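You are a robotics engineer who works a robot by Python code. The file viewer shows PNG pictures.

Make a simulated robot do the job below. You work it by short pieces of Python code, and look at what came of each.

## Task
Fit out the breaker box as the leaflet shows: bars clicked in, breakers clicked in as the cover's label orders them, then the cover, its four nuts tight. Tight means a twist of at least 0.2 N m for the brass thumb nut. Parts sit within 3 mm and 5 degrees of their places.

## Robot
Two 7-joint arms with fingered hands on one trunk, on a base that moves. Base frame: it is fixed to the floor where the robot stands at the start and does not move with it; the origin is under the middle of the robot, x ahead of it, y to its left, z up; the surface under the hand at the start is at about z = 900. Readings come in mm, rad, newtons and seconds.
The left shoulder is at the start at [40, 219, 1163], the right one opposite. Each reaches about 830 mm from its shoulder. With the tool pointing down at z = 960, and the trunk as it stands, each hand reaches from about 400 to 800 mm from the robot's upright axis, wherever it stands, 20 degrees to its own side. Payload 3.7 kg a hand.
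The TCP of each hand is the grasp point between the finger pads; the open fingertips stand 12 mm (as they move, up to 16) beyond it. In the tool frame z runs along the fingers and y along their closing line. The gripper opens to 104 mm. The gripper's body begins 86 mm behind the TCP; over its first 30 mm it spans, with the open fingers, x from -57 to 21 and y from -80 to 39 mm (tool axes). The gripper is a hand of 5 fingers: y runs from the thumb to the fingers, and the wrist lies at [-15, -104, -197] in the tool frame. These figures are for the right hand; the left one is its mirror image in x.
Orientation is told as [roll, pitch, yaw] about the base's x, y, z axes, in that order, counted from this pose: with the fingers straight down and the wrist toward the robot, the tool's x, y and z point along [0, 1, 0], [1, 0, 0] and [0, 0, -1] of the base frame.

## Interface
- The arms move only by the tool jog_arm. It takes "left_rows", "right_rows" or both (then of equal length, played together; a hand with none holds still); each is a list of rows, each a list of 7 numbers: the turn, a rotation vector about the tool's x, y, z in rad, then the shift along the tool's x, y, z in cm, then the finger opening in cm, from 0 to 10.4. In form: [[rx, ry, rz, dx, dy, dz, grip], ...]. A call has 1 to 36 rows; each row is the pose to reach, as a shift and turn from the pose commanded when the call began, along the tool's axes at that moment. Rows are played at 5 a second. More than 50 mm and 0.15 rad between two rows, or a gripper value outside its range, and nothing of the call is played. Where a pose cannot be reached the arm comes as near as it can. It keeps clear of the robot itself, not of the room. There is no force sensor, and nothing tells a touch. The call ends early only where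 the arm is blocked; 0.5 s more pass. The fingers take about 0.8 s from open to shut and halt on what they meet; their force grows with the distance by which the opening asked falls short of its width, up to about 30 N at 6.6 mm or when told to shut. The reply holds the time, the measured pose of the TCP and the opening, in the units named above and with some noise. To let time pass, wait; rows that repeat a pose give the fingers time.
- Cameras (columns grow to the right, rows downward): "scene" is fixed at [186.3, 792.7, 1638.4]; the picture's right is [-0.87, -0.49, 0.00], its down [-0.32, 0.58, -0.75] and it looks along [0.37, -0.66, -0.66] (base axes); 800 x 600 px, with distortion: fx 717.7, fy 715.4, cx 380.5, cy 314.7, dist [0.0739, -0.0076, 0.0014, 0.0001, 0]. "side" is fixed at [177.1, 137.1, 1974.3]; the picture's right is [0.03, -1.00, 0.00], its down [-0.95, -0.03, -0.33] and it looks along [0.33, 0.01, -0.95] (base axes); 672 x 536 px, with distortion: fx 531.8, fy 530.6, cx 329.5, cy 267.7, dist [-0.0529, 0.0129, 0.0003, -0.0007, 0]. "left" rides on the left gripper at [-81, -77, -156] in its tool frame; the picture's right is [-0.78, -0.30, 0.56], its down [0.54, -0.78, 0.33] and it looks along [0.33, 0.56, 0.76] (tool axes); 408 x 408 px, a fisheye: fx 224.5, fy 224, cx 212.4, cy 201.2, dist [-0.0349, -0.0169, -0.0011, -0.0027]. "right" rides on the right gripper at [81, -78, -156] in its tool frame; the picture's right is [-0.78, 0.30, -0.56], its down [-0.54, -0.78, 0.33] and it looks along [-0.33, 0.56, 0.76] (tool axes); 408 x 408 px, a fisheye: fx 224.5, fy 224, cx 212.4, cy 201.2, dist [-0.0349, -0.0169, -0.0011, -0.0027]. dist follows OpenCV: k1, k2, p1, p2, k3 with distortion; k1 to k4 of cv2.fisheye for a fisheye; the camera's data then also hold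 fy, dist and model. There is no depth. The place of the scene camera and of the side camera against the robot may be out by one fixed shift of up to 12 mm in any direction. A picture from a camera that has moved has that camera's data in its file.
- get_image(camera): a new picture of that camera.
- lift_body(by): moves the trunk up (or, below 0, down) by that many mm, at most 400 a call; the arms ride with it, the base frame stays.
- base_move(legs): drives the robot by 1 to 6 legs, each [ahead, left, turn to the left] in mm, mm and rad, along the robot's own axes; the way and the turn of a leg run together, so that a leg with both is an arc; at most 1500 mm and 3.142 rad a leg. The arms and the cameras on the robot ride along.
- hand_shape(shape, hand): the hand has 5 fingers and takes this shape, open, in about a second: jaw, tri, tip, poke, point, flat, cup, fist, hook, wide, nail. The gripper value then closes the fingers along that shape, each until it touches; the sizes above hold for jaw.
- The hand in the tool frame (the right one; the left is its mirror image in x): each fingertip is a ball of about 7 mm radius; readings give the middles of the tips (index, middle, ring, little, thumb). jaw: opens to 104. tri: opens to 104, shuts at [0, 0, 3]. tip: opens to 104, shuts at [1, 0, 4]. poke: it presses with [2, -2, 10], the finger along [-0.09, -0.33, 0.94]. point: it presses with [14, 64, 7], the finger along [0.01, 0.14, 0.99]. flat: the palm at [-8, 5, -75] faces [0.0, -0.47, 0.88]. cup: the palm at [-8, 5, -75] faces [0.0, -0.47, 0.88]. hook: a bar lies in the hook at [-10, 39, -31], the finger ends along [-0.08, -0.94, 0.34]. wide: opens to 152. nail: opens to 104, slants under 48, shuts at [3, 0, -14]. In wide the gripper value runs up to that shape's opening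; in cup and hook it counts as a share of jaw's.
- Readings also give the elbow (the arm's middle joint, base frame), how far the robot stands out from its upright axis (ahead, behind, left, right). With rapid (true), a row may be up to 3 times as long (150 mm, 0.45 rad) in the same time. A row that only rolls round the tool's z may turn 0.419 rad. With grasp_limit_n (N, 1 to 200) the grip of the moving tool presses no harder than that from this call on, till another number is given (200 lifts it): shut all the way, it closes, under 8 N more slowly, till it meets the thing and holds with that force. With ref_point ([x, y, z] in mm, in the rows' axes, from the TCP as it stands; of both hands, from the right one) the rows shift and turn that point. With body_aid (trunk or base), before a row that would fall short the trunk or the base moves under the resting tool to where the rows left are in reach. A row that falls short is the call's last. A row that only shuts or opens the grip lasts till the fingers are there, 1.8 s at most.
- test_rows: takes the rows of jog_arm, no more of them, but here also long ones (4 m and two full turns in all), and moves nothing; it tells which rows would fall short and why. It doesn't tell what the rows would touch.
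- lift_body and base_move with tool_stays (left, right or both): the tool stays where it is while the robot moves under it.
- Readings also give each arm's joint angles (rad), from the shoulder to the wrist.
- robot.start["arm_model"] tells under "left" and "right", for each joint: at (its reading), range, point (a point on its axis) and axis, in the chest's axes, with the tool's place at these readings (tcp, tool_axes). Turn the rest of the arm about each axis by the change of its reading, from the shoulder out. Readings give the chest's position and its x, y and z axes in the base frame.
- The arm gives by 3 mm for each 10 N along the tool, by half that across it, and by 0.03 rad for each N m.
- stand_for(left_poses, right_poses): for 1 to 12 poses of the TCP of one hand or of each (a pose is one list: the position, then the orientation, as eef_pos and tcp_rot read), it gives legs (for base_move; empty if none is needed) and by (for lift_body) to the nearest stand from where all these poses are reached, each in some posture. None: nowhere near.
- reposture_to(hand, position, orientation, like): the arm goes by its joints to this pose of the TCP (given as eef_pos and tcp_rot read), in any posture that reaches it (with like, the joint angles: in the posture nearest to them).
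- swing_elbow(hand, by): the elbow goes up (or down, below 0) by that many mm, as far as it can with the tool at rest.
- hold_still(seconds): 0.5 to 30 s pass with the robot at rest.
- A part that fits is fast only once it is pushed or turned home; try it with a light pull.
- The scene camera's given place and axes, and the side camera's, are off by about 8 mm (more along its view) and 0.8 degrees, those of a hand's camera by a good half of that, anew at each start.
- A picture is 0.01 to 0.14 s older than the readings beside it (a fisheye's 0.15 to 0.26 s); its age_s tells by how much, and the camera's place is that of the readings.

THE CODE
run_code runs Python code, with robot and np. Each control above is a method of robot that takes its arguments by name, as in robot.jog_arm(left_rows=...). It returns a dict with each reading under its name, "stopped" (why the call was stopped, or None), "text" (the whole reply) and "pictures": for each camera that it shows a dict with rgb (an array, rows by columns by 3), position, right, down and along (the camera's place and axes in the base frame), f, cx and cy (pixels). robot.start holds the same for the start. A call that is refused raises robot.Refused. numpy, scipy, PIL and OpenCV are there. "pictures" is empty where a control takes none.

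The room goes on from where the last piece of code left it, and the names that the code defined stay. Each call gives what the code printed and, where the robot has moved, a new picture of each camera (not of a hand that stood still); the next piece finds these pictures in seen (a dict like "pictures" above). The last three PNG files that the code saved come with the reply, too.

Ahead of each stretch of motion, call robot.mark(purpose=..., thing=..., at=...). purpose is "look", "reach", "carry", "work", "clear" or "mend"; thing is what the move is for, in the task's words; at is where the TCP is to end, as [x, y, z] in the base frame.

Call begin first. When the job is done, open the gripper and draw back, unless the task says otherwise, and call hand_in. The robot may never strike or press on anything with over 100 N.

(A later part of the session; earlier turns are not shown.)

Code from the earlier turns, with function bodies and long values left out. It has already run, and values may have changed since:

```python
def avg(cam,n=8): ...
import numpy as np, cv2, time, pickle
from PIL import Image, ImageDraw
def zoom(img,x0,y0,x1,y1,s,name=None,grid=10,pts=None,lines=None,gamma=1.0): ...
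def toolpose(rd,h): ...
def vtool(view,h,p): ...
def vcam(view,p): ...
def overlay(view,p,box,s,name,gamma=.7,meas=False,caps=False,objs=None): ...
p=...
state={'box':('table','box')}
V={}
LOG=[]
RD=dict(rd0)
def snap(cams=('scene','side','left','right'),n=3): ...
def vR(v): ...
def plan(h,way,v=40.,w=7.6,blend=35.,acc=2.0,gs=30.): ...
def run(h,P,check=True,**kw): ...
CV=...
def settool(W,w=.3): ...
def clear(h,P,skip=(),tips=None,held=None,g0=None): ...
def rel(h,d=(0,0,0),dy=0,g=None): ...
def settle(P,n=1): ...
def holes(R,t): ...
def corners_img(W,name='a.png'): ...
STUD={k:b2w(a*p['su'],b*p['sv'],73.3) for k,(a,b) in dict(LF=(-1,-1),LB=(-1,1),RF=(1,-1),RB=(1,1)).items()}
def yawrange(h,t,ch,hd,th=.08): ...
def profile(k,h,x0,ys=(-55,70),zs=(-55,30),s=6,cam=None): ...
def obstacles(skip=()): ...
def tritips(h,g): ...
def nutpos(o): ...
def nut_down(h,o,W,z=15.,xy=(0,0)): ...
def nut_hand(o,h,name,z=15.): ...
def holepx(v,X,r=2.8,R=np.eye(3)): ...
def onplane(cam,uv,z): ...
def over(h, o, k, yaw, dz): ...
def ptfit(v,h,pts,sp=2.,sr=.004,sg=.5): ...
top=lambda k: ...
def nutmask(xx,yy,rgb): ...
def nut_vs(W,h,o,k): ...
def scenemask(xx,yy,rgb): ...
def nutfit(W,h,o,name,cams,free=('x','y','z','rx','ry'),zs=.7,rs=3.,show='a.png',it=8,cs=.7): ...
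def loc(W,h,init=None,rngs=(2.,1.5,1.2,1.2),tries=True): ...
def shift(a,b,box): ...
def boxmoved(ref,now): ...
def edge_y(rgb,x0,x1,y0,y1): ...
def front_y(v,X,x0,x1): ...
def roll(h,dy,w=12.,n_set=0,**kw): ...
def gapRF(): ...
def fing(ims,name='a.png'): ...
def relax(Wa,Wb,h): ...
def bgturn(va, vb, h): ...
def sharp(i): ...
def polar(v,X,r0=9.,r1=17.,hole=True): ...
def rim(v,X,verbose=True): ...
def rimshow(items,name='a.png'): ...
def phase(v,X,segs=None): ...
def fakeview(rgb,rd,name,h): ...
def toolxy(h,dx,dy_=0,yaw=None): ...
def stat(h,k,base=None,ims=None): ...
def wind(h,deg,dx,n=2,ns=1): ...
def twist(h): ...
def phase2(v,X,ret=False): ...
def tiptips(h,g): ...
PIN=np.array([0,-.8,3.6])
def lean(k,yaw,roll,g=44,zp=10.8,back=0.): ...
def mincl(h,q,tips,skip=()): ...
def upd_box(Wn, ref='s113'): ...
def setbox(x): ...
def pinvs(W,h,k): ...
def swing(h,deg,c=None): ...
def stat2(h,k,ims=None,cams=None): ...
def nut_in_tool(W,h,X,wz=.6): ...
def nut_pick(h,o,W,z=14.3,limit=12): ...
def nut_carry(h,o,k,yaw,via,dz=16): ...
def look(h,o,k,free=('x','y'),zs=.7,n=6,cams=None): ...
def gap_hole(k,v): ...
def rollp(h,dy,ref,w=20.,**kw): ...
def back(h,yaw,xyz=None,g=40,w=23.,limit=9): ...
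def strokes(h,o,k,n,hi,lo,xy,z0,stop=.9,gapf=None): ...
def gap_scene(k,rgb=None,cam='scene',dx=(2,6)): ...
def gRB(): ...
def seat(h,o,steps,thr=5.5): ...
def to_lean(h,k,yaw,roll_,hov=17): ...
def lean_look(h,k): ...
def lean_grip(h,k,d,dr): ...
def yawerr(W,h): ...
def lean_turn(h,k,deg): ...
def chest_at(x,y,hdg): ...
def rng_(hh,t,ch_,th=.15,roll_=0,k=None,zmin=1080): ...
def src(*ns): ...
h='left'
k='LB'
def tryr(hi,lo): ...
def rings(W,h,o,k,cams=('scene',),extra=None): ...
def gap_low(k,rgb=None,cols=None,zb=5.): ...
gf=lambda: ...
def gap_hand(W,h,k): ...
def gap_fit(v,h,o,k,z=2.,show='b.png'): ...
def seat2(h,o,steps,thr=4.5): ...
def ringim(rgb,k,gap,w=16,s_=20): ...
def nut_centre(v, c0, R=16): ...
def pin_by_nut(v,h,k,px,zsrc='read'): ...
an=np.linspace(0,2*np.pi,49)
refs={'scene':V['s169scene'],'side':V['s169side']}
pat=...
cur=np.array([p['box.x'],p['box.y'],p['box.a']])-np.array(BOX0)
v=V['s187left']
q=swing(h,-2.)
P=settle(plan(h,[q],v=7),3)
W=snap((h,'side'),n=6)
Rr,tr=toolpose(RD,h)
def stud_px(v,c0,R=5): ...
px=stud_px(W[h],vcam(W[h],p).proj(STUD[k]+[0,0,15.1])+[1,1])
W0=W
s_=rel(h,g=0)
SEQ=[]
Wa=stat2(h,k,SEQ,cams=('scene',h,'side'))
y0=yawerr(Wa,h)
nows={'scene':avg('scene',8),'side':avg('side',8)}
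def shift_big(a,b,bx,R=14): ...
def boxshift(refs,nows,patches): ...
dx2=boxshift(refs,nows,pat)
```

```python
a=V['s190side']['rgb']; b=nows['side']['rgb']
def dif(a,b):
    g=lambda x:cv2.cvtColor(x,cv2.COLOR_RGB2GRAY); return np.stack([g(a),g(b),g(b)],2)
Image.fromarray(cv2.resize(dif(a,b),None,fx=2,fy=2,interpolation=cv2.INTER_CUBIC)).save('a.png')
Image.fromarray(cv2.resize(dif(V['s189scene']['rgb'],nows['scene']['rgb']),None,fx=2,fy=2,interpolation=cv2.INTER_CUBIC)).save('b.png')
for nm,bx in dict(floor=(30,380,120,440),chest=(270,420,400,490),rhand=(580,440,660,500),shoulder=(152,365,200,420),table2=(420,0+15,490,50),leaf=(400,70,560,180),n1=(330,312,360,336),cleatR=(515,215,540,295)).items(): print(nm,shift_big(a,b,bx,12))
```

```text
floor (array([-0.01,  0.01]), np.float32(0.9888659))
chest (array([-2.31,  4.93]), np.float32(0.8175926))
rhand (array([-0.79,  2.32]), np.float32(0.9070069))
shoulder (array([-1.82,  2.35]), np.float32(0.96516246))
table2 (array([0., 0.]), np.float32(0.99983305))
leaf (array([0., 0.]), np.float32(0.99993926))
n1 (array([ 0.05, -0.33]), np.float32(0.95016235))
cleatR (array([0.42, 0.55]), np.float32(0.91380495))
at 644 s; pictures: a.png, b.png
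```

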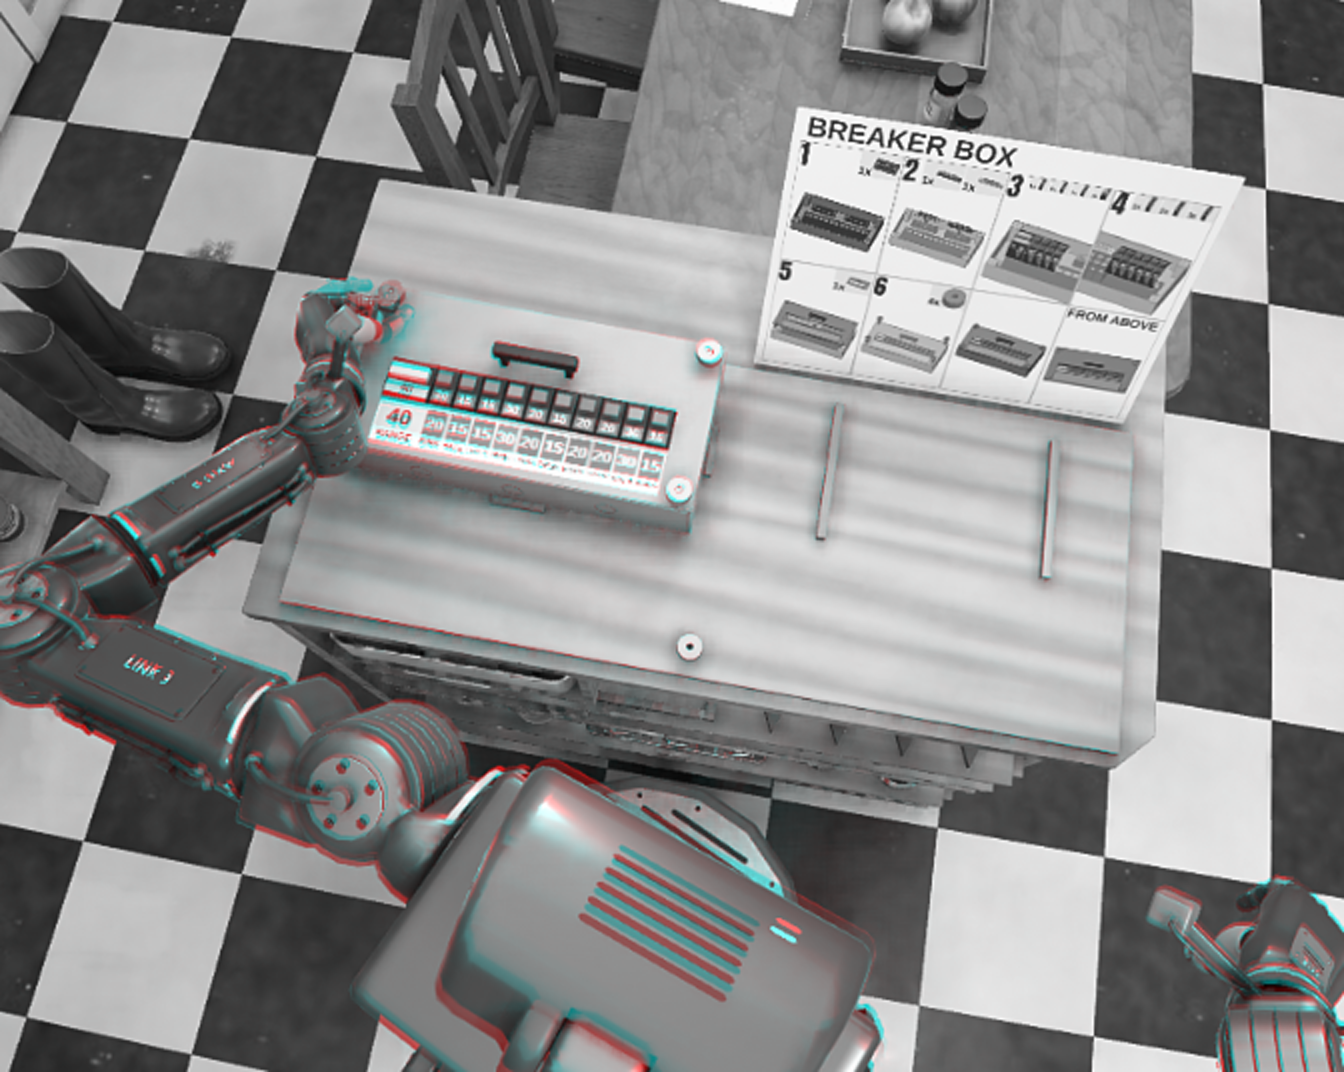

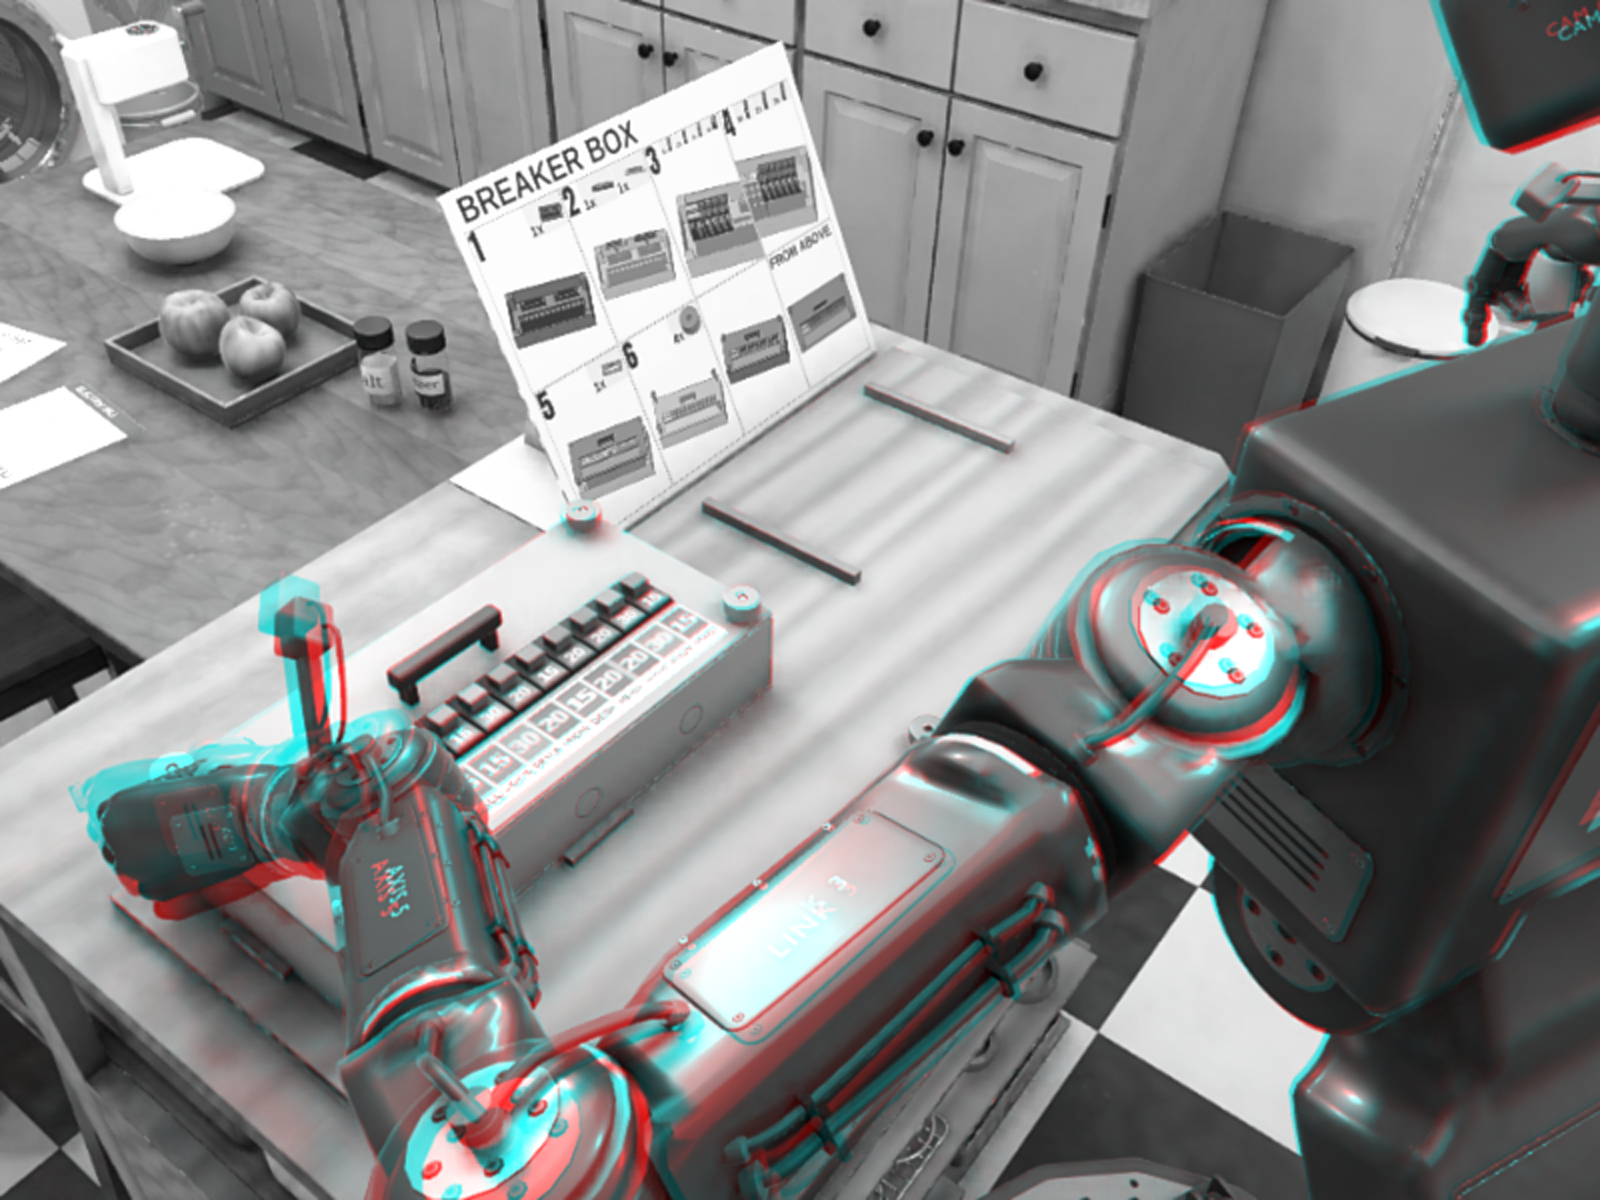

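```python
setbox(cur+dx2)
def syncnuts():
    for oo,kk in(('n3','RF'),('n4','RB'),('n2','LB'),('n1','LF')):
        if state[oo][1]==oo+'S': n=state[oo][1]; p[n+'.x'],p[n+'.y']=STUD[kk][:2]
syncnuts()
z_=vR(CV[h])[:,2]; u=-z_+[0,0,.25]; u/=np.linalg.norm(u)
P=np.array([rel(h,u*7,g=0),rel(h,u*15,g=6),rel(h,u*20,g=25),rel(h,u*20,g=42),rel(h,u*20,g=42),rel(h,u*20,g=42)])
robot.mark(purpose='mend',thing='brass thumb nut',at=[float(x) for x in P[-1,:3].round()])
run(h,P,check=False); print(RD['left_fingertips'],RD['robot x, y, heading'],RD['chest position'])
nows={'scene':avg('scene',8),'side':avg('side',8)}
b=nows['side']['rgb']
for nm,bx in dict(chest=(270,420,400,490),rhand=(580,440,660,500),n1=(330,312,360,336),cleatR=(515,215,540,295)).items(): print(nm,shift_big(a,b,bx,12))
dx3=boxshift(refs,nows,pat)
```

```text
{'LF': array([626.14, 459.03, 980.95]), 'LB': array([781.45, 428.64, 980.95]), 'RF': array([559.35, 117.77, 980.95]), 'RB': array([714.65,  87.38, 980.95])}
t 646.2 left 6 rows; cmd [ 761.3  444.3 1007.    56.2    0.   -55.    42. ] err [ 1.25  0.04  0.51  0.01 -0.11 -0.18] grip 41.4 trunk 1230.9
["left joints allow a turn about the tool's z of: [1.047, -1.571]"]
[[-0.8, 28.0, 4.3], [9.1, -2.9, -47.2], [25.0, -6.9, -54.9], [36.9, -8.7, -61.8], [0.0, -28.9, 2.8]] [98.9, 160.8, -0.573] [98.0, 160.8, 1230.9]
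chest (array([-0.08, -0.03]), np.float32(0.9957517))
rhand (array([-0.05, -0.03]), np.float32(0.9940647))
n1 (array([ 0.05, -0.36]), np.float32(0.94907176))
cleatR (array([0.41, 0.55]), np.float32(0.9130565))
scene (255, 310, 300, 375) [ 0.2  -0.43] 0.96 [ 0.25 -0.81]
scene (292, 284, 335, 335) [1.52 0.27] 0.96 [-2.16 -0.56]
scene (195, 303, 252, 348) [ 0.89 -1.54] 0.98 [ 0.88 -2.99]
scene (356, 288, 384, 312) [1.82 1.6 ] 0.86 [-3.94  1.78]
side (190, 180, 240, 222) [ 1.02 -2.02] 0.91 [ 4.66 -1.7 ]
side (240, 172, 290, 232) [ 0.66 -0.52] 0.9 [ 1.21 -1.29]
side (290, 195, 350, 252) [0.21 1.01] 0.94 [-2.23 -0.48]
box shift [ 1.23 -2.11] turn -1.865 deg res [ 0.14  0.04 -0.06 -0.04  0.3   0.04  0.1  -0.34 -0.11  0.12 -0.04 -0.24 -0.33  0.42]
at 646 s; pictures: scene, left, side
```

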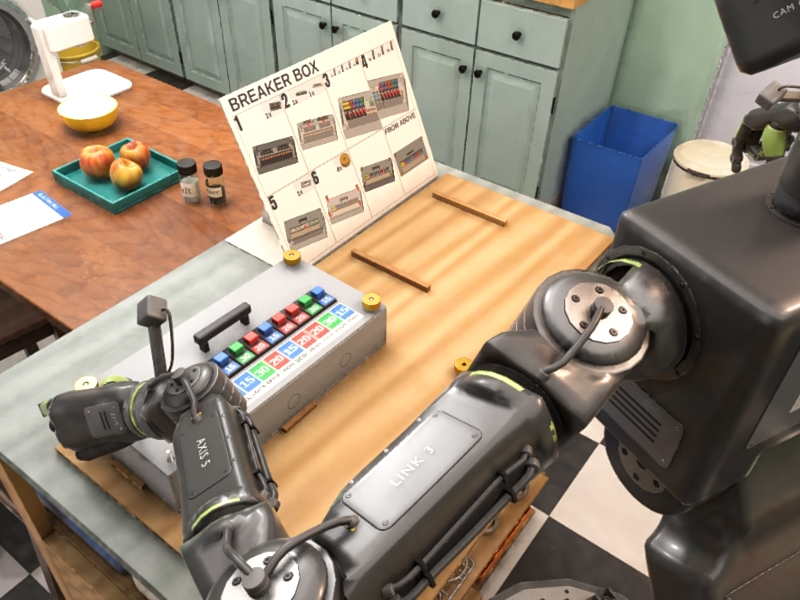

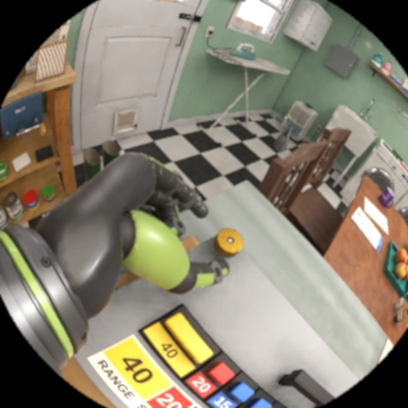

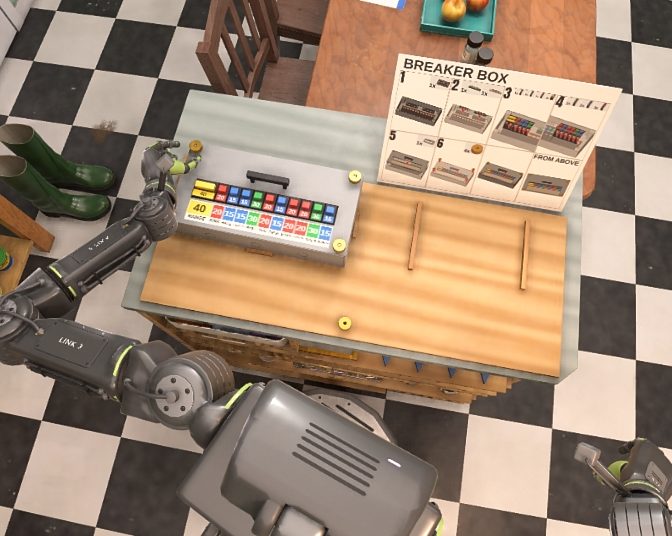

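```python
setbox(cur+dx3); syncnuts()
lst=[(kk,V[kk]['rd'].get('t')) for kk in V if kk.endswith('right') and kk[0]=='s' and kk[1:-5].isdigit() and V[kk]['rd'].get('t',0)>428]
for kk,t_ in lst:
    rd=V[kk]['rd']
    if abs(rd['right_tcp_rot'][0])>.5:
        Rr,tr=toolpose(rd,'right'); print(kk,t_,rd['right_fingertips'][0],rd['right_fingertips'][4],'pin',(tr+Rr@PIN).round(1),np.degrees(rd['right_tcp_rot']).round(1))
```

```text
{'LF': array([626.12, 459.01, 980.95]), 'LB': array([781.42, 428.57, 980.95]), 'RF': array([559.23, 117.77, 980.95]), 'RB': array([714.53,  87.33, 980.95])}
s146right 434.1 [0.4, 29.0, 4.5] [0.5, -30.2, 3.2] pin [ 564.8  115.2 1010.2] [54.7  0.1 25.9]
s147right 437.5 [0.1, 16.3, 3.7] [-1.1, -17.1, 1.8] pin [560.6 116.1 992. ] [54.7  0.1 26. ]
s148right 438.8 [1.6, 17.1, 4.1] [-2.3, -17.5, 2.1] pin [560.7 116.  993. ] [54.8  0.3 18.3]
s149right 439.9 [1.4, 17.3, 5.1] [-4.0, -15.7, 2.3] pin [559.8 115.6 992.8] [54.9  0.3 10.8]
s150right 441.4 [0.2, 26.1, 4.1] [0.4, -28.9, 2.7] pin [561.8 116.1 991.7] [54.9  0.3 10. ]
s159right 527.8 [0.1, 28.6, 3.7] [0.3, -28.5, 2.5] pin [ 719.5   90.5 1009.1] [ 54.8   0.1 -35.8]
s160right 531.0 [3.0, 12.5, 3.3] [-0.3, -18.3, 2.4] pin [723.6  94.7 992.3] [ 55.   -0.2 -35.6]
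s161right 532.2 [2.3, 11.8, 1.8] [0.5, -16.2, 1.2] pin [725.4  95.5 992.9] [ 55.6  -0.3 -50.1]
s162right 533.9 [-0.1, 28.2, 5.2] [-0.3, -28.6, 3.2] pin [719.6  90.9 990.3] [ 55.2  -0.2 -50.5]
s163right 536.8 [-0.1, 28.2, 5.2] [0.8, -28.3, 2.8] pin [719.6  88.9 991. ] [55.1  0.1 -8.4]
s164right 538.9 [-0.1, 14.8, 4.2] [1.2, -20.0, 2.7] pin [719.7  88.8 990.8] [55.1  0.  -8.5]
s165right 540.4 [0.0, 14.8, 4.1] [-1.0, -18.2, 2.2] pin [718.8  90.2 990.5] [ 54.9   0.4 -22. ]
s166right 541.6 [1.5, 16.1, 4.9] [-2.1, -17.1, 1.6] pin [718.2  89.9 992. ] [ 55.    0.5 -27.6]
s167right 543.3 [0.2, 27.8, 4.3] [0.2, -30.6, 2.9] pin [720.2  89.8 990.5] [ 54.6   0.  -28.4]
at 646 s; pictures: none, as the robot has not moved
```

```python
ims=[]
def nut_tool_at(v,h,px,zc=10.):
    # nut axis point at height zc, in tool axes, from the bore pixel and the height read
    Rt,tt=vtool(v,h,p); cam=vcam(v,p); Rr,tr=toolpose(v['rd'],h); ray=Rr@(Rt.T@cam.ray(np.array([px],float))[0]); cp=tr+Rr@(Rt.T@(cam.pos-tt))
    X=cp+ray*((STUD['LB'][2]+15.1-cp[2])/ray[2]); X[2]=STUD['LB'][2]+zc; f=Rr[:,2].copy(); f[2]=0; f/=np.linalg.norm(f); d=tr+Rr@PIN-X
    return 'ahead %.2f across %.2f up %.2f'%(d@f,d@Rr[:,1],d[2]+zc)
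for kk in('s147right','s149right','s150right','s163right','s164right','s166right','s190left'):
    hh=kk[4:]; v=V[kk]; px=stud_px(v,np.array([212.,236.]),R=7); print(kk,px.round(1),nut_tool_at(v,hh,px))
    cam=vcam(v,p); Rt,tt=vtool(v,hh,p); tq=tt+np.array(v['rd'][hh+'_fingertips'])[[0,4]]@Rt.T
    im=zoom(v['rgb'],177,197,247,282,6,None,gamma=.8,lines=[(cam.proj(b)+7/np.linalg.norm(b-cam.pos)*224*np.stack([np.cos(an),np.sin(an)],1),(255,0,0)) for b in tq])
    ims.append(im[:,::-1] if hh=='right' else im)
ims.append(ims[-1]*0)
Image.fromarray(np.vstack([np.hstack(ims[:4]),np.hstack(ims[4:])])).save('a.png')
```

```text
s147right [208.6 232.7] ahead -1.91 across -12.99 up 11.08
s149right [207.3 238.4] ahead -1.62 across -7.72 up 11.89
s150right [212.5 230.6] ahead 1.27 across -15.27 up 10.79
s163right [213.9 231.9] ahead 3.28 across -13.78 up 10.09
s164right [213.9 232.1] ahead 3.46 across -13.47 up 9.90
s166right [210.6 232.4] ahead -0.06 across -13.45 up 11.10
s190left [212.4 235. ] ahead -1.41 across 1.58 up 9.60
at 646 s; pictures: a.png
```

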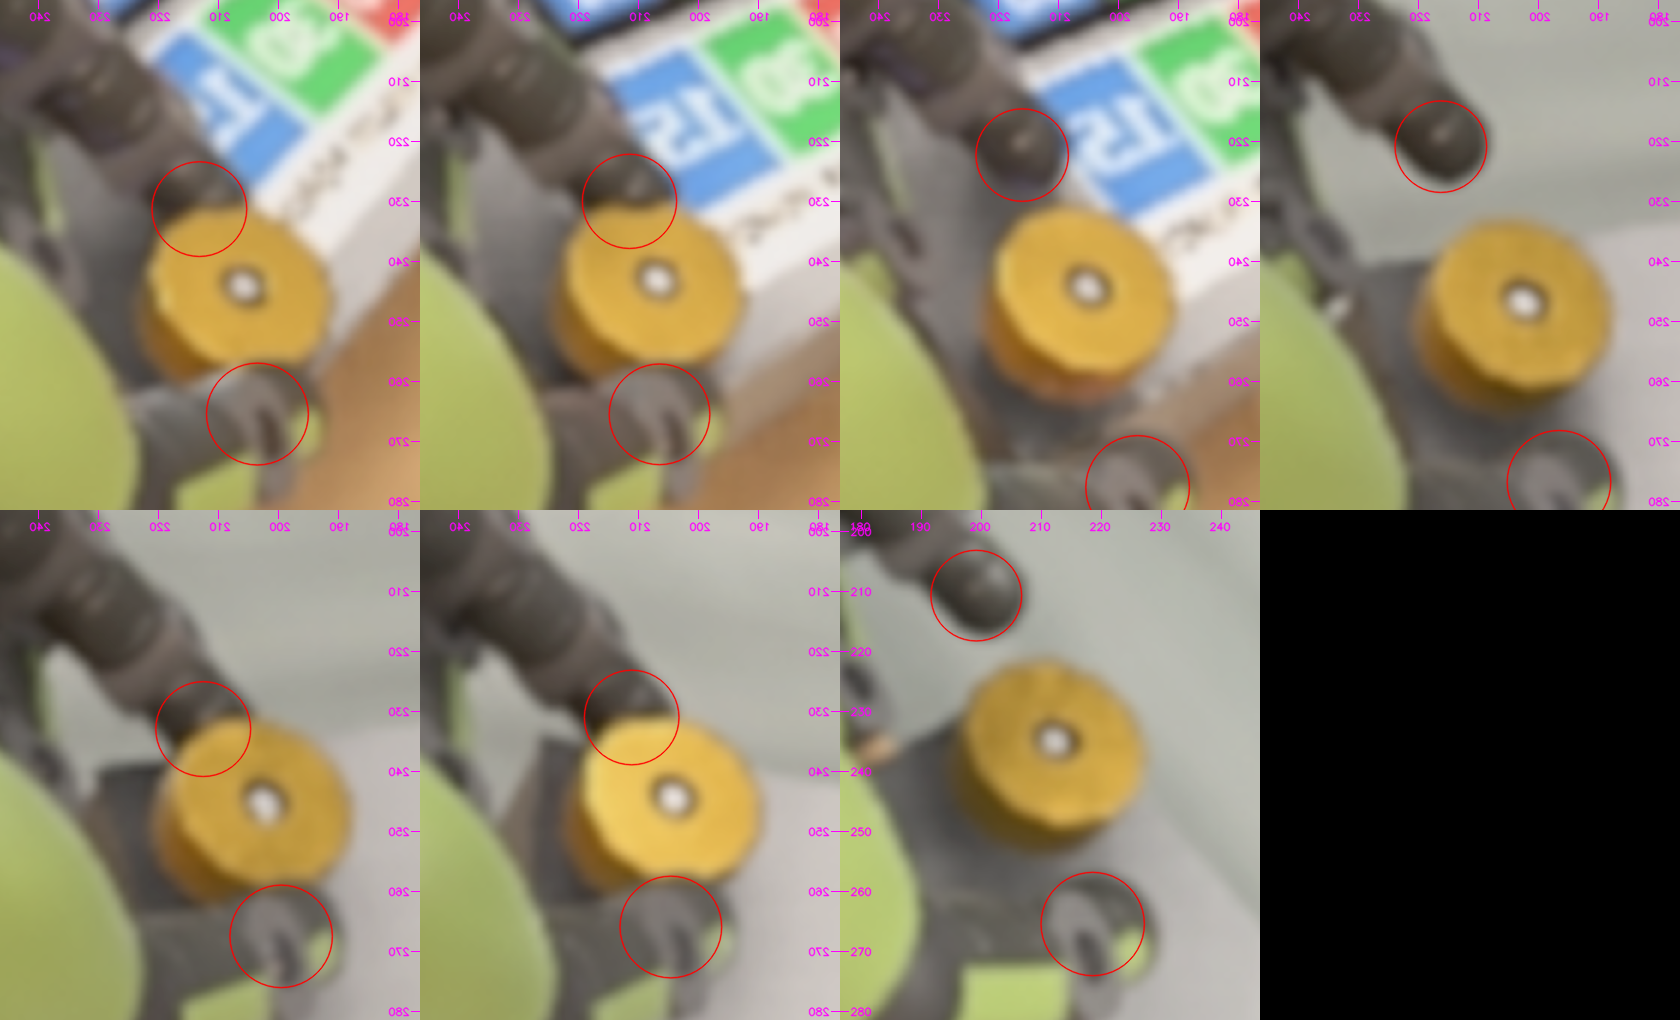

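```python
for kk in('s147right','s149right','s160right','s161right','s163right','s164right','s166right'):
    v=V[kk]; px=stud_px(v,np.array([205.,245.]),R=6); px=stud_px(v,px,R=4); print(kk,px.round(1),nut_tool_at(v,'right',px))
W=snap((h,'side','scene'),n=8); settool(W); E=loc(W,h); d=pinvs(W,h,k); Rr,tr=toolpose(RD,h); print('by reading',(tr+Rr@PIN-STUD[k]).round(2))
px=stud_px(W[h],np.array([231.,240.]),R=5); px=stud_px(W[h],px,R=4); print(px,pin_by_nut(W[h],h,k,px),nut_tool_at(W[h],h,px)); print('phase',phase2(W[h],onplane(vcam(W[h],p),px,STUD[k][2]+15.2)))
Image.fromarray(np.hstack([overlay(W[h],p,(185,200,265,280),9,None),overlay(W['side'],p,(172,125,212,165),18,None)])).save('a.png')
Image.fromarray(overlay(W['scene'],p,(60,235,410,480),4,None)).save('b.png')
```

```text
s147right [205.8 244.3] ahead -0.65 across -1.51 up 11.08
s149right [206.9 243.2] ahead -0.41 across -3.06 up 11.89
s160right [209.9 246.7] ahead 3.66 across 0.08 up 11.39
s161right [197.6 238.8] ahead -10.66 across -6.19 up 11.91
s163right [202.4 246.8] ahead -2.27 across 1.79 up 10.09
s164right [202.3 245.4] ahead -2.72 across 0.59 up 9.90
s166right [204.2 244.4] ahead -2.02 across -1.17 up 11.10
s192
loc score 147 N 174 e 0.36 actual-cmd [-2.09  1.37  0.59  0.21  0.03  0.01] -read [-3.33  1.33  0.08  0.21  0.14  0.18] sd [0.13 0.13 0.32]
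pinch point - stud foot [-20.24  14.77  24.57]
by reading [-16.91  13.43  24.5 ]
[229.91 239.97] [array([-20.33,  14.82,  24.5 ]), array([-21.12,  14.76,  25.5 ])] ahead -25.14 across 1.04 up 24.50
phase (16.6, 0.12, 0.8)
at 646 s; pictures: a.png, b.png
```

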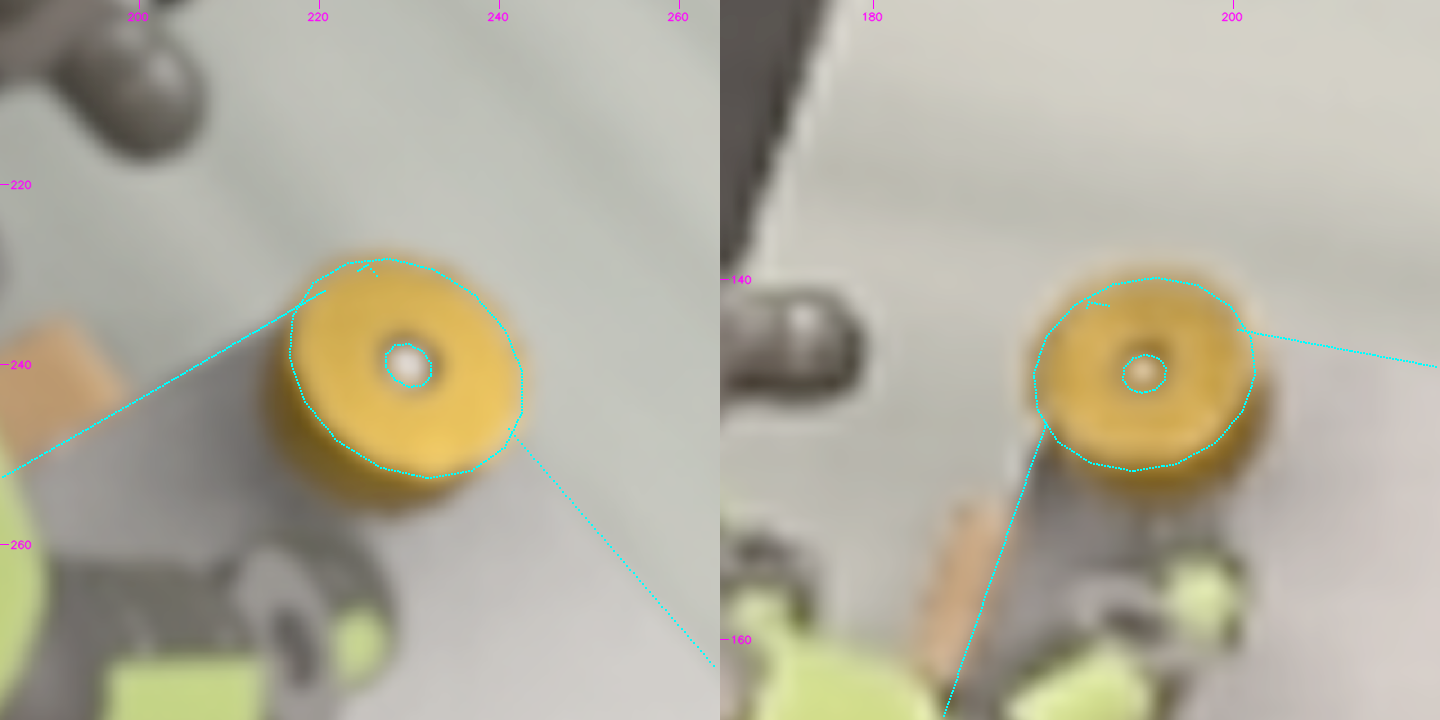

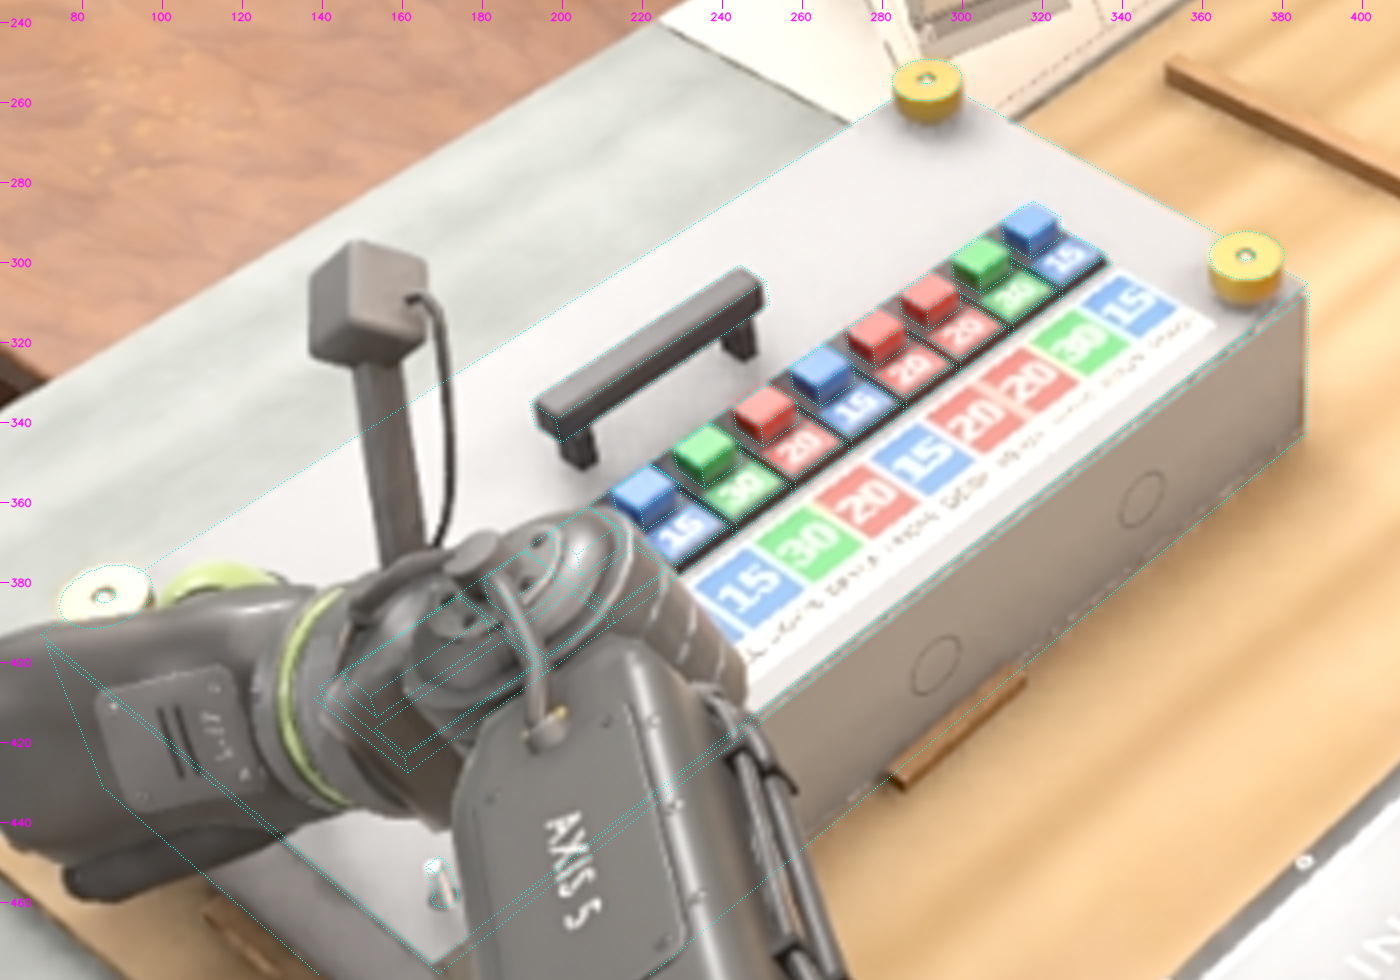

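```python
def fdir(h):
    R=vR(CV[h]); f=R[:,2].copy(); f[2]=0; return f/np.linalg.norm(f),R[:,1]
def pinch_now(h,k,seed=None,cams=None):
    W=snap((h,'side','scene') if cams is None else cams,n=6); settool(W); v=W[h]
    px=stud_px(v,np.array([211.,236.]) if seed is None else np.array(seed),R=7); px=stud_px(v,px,R=4)
    Rt,tt=vtool(v,h,p); cam=vcam(v,p); Rr,tr=toolpose(v['rd'],h); ray=Rr@(Rt.T@cam.ray(np.array([px],float))[0]); cp=tr+Rr@(Rt.T@(cam.pos-tt))
    X=cp+ray*((STUD[k][2]+15.1-cp[2])/ray[2]); X[2]=STUD[k][2]; f,y_=fdir(h); d=tr+Rr@PIN-X; dr=tr+Rr@PIN-STUD[k]; out=np.array([d@f,d@y_,d[2]])
    print('px',px.round(1),'ahead/across/up',out.round(2),'by reading',np.round([dr@f,dr@y_,dr[2]],2),'phase',phase2(v,onplane(cam,px,STUD[k][2]+15.2)),'tips',[RD[h+'_fingertips'][i] for i in(0,4)],'grip',RD[h+'_grip_width'])
    tq=tt+np.array(v['rd'][h+'_fingertips'])[[0,4]]@Rt.T
    ims=[zoom(v['rgb'],172,195,252,275,9,None,gamma=.8,lines=[(cam.proj(b)+7/np.linalg.norm(b-cam.pos)*224*np.stack([np.cos(an),np.sin(an)],1),(255,0,0)) for b in tq])]
    if 'side' in W: x,y=np.round(vcam(W['side'],p).proj(STUD[k]+[0,0,10])).astype(int); ims.append(zoom(W['side']['rgb'],x-20,y-20,x+20,y+20,18,None,gamma=.8))
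    Image.fromarray(np.hstack(ims)).save('a.png'); return W,out
f,y_=fdir(h); q=rel(h,f*(25.14-.3)-y_*1.0+[0,0,-14.0]); q=swing(h,-1.5,q)
P=settle(plan(h,[q],v=8),3); clear(h,P,tips=tiptips(h,42),g0=42)
robot.mark(purpose='mend',thing='brass thumb nut',at=[float(x) for x in q[:3].round()])
run(h,P); W0,pn=pinch_now(h,k)
```

```text
clear(9 rows): thumb3-cover 2.1@5, lit3-cover 6.1@5, lit2-cover 6.3@5, idx3-cover 6.6@5, idx3-n2 9.0@3, ring3-cover 11.3@5, ring2-cover 11.5@5, thumb3-n2 11.6@1, thumb2-cover 13.9@5
t 648.1 left 9 rows; cmd [781.3 429.6 993.   57.7   0.  -55.   42. ] err [ 1.72 -1.46 -0.39 -0.35 -0.06 -0.35] grip 41.8 trunk 1230.9
["left joints allow a turn about the tool's z of: [0.873, -1.222]"]
s193
px [209.  234.2] ahead/across/up [1.37 0.41 9.61] by reading [ 4.54 -0.37  9.61] phase (17.1, 0.1, 0.9) tips [[-0.8, 28.0, 4.3], [0.0, -28.9, 2.8]] grip 41.8
at 649 s; pictures: scene, left, side, a.png
```

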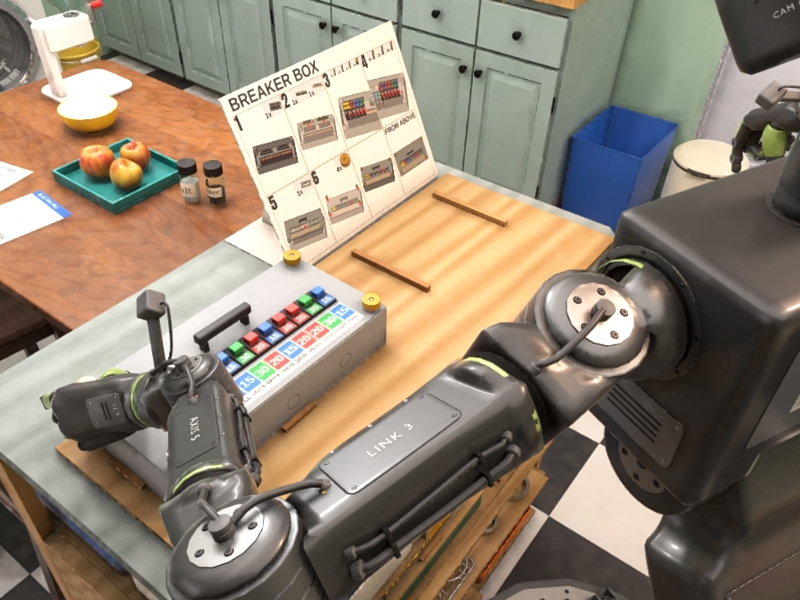

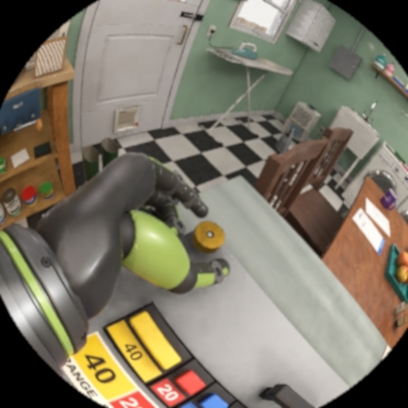

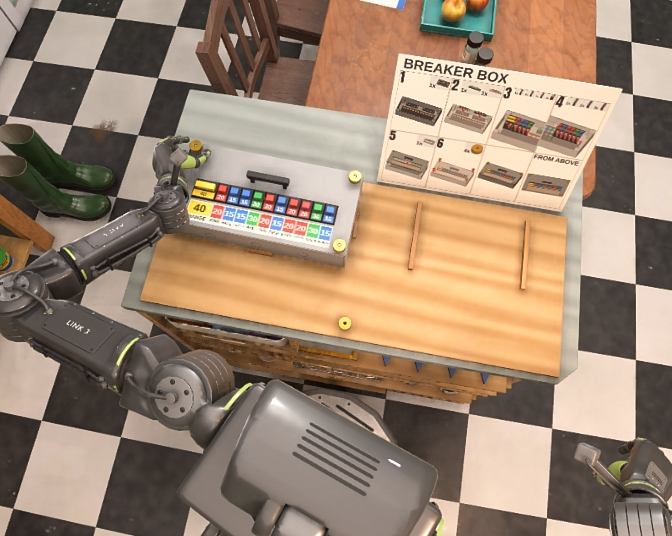

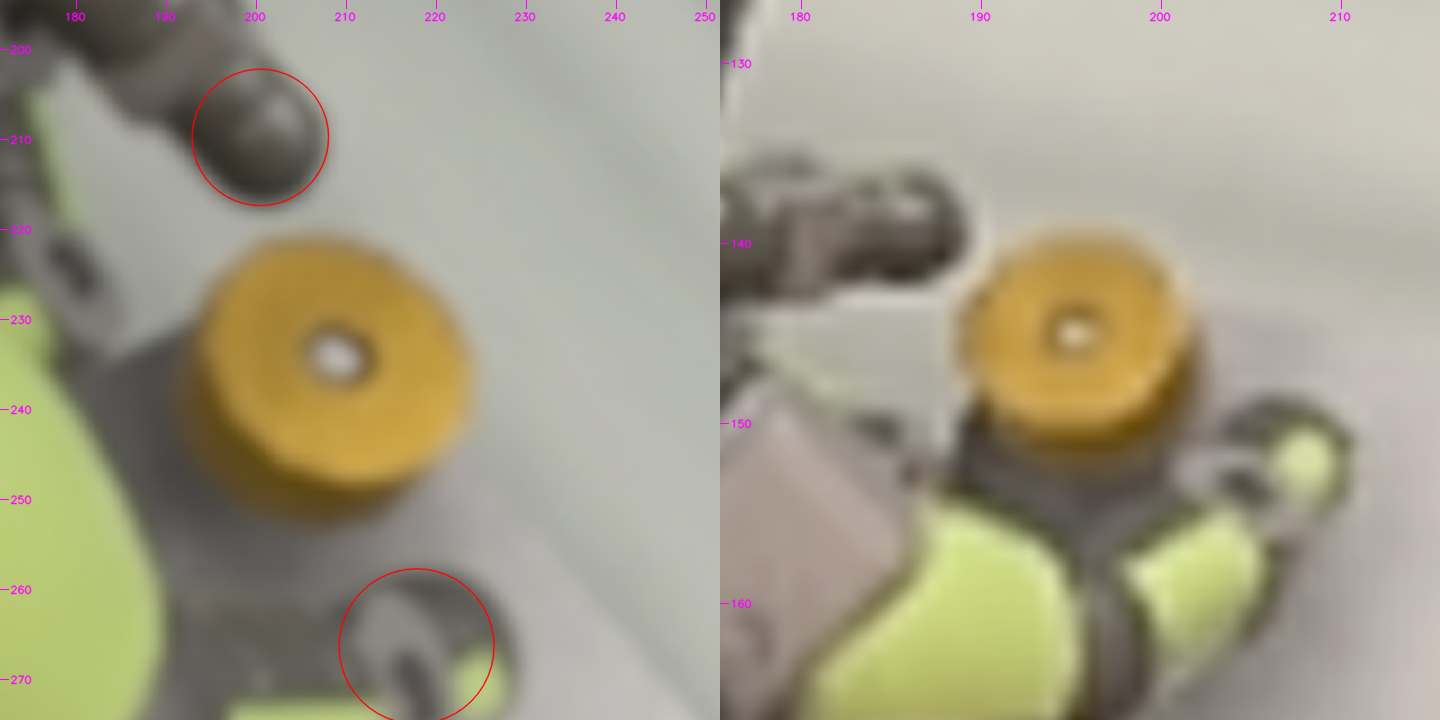

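```python
f,y_=fdir(h); q=rel(h,-f*1.1+[0,0,.7]); run(h,[q,q,q]); W0,pn=pinch_now(h,k)
if -.6<pn[0]<.9:
    robot.mark(purpose='work',thing='brass thumb nut',at=[float(x) for x in q[:3].round()])
    s_=rel(h,g=0); run(h,[s_],check=False,grasp_limit_n=13); Wa,pn=pinch_now(h,k)
```

```text
t 653.5 left 3 rows; cmd [780.3 430.1 993.7  57.7   0.  -55.   42. ] err [ 0.75 -1.84  0.21  0.17 -0.11 -0.29] grip 41.8 trunk 1230.9
["left joints allow a turn about the tool's z of: [0.873, -1.222]"]
s194
px [210.8 234.2] ahead/across/up [-0.97 -0.12 10.9 ] by reading [ 2.83 -1.18 10.9 ] phase (16.4, 0.1, 0.8) tips [[-0.8, 28.0, 4.3], [0.0, -28.9, 2.8]] grip 41.8
at 654 s; pictures: scene, side, a.png
```

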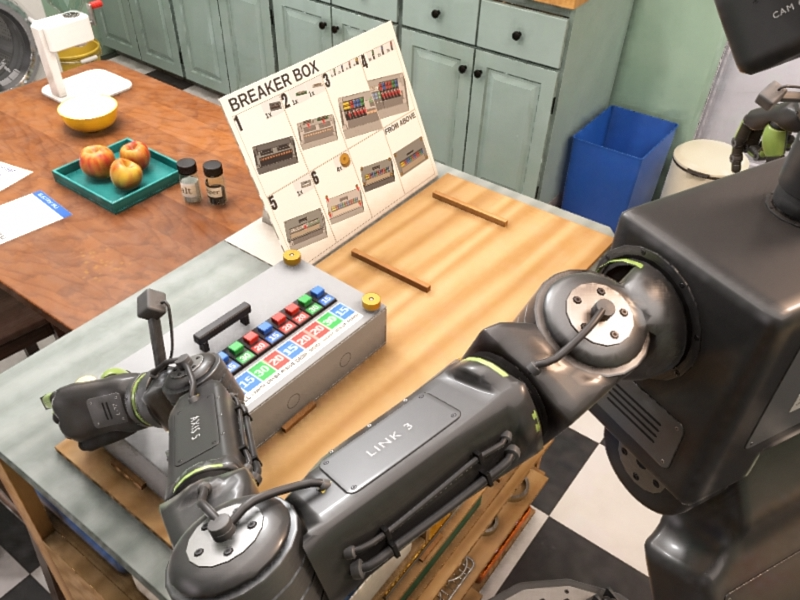

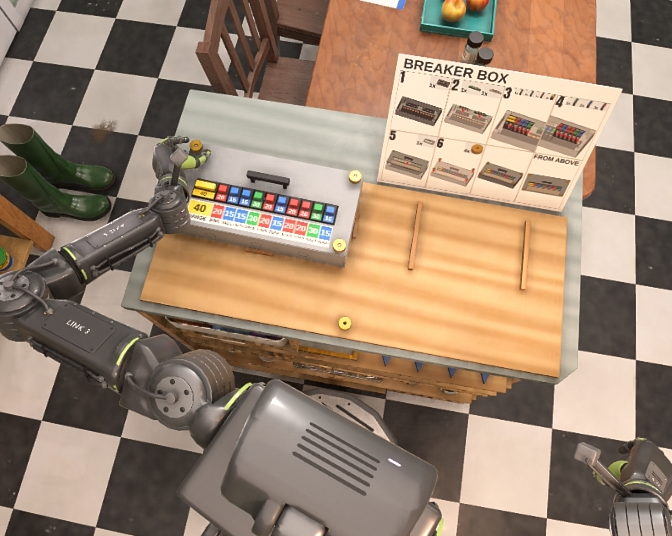

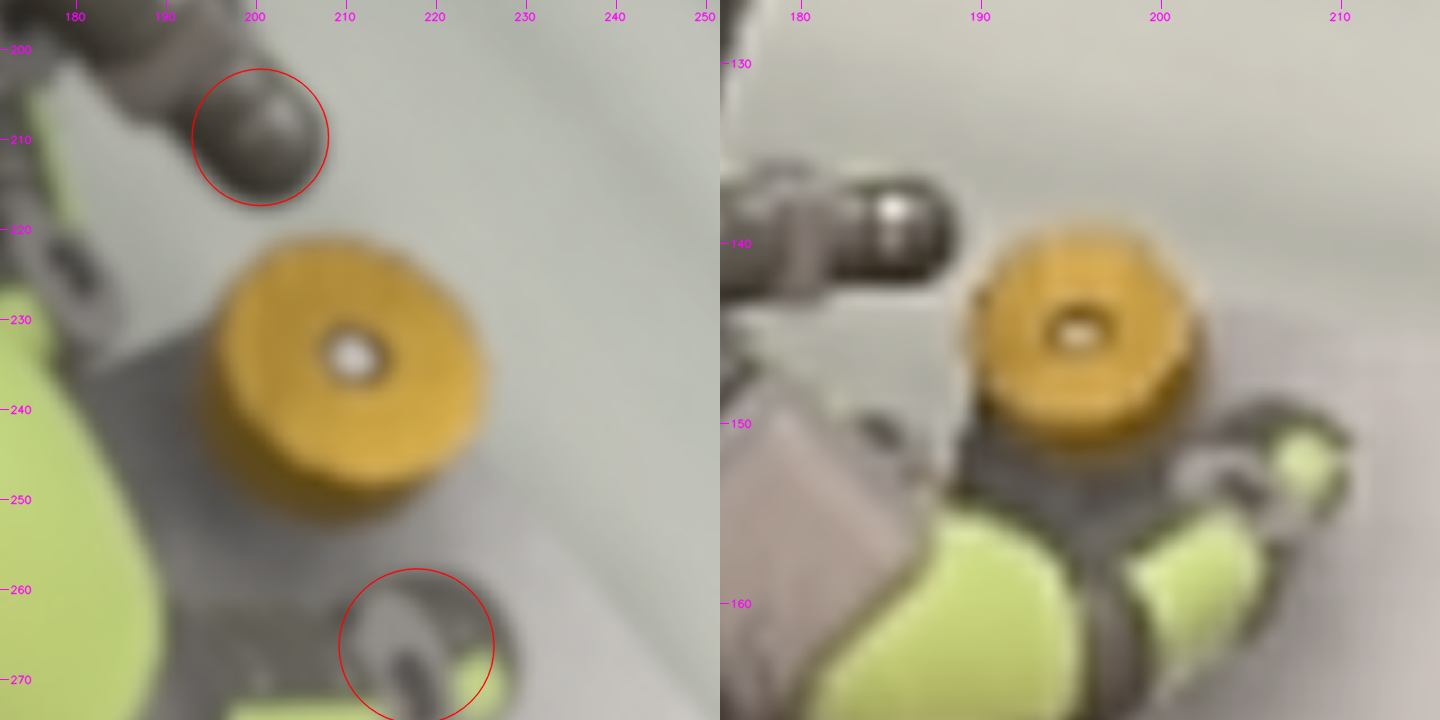

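```python
robot.mark(purpose='work',thing='brass thumb nut',at=[float(x) for x in CV[h][:3].round()])
s_=rel(h,g=0); run(h,[s_],check=False,grasp_limit_n=13); Wa,pn=pinch_now(h,k); bgturn(Wa[h],W0[h],h)
```

```text
t 656.1 left 1 rows; cmd [780.3 430.1 993.7  57.7   0.  -55.    0. ] err [ 1.05 -2.04  0.21  0.05 -0.17 -0.23] grip 20.4 trunk 1229.6
["left joints allow a turn about the tool's z of: [0.873, -1.222]"]
s195
px [210.4 234.2] ahead/across/up [-0.55 -0.08 10.9 ] by reading [ 3.19 -1.2  10.9 ] phase (15.3, 0.15, 0.9) tips [[0.2, 15.9, 3.1], [-0.4, -16.5, 2.0]] grip 20.4
tracked 372 (far 336), med res 0.23 px: loaded - free: shift [ 0.22 -0.22 -0.01] turn deg [-0.    0.04  0.3 ] -> 0.18 Nm
at 656 s; pictures: scene, left, side, a.png
```

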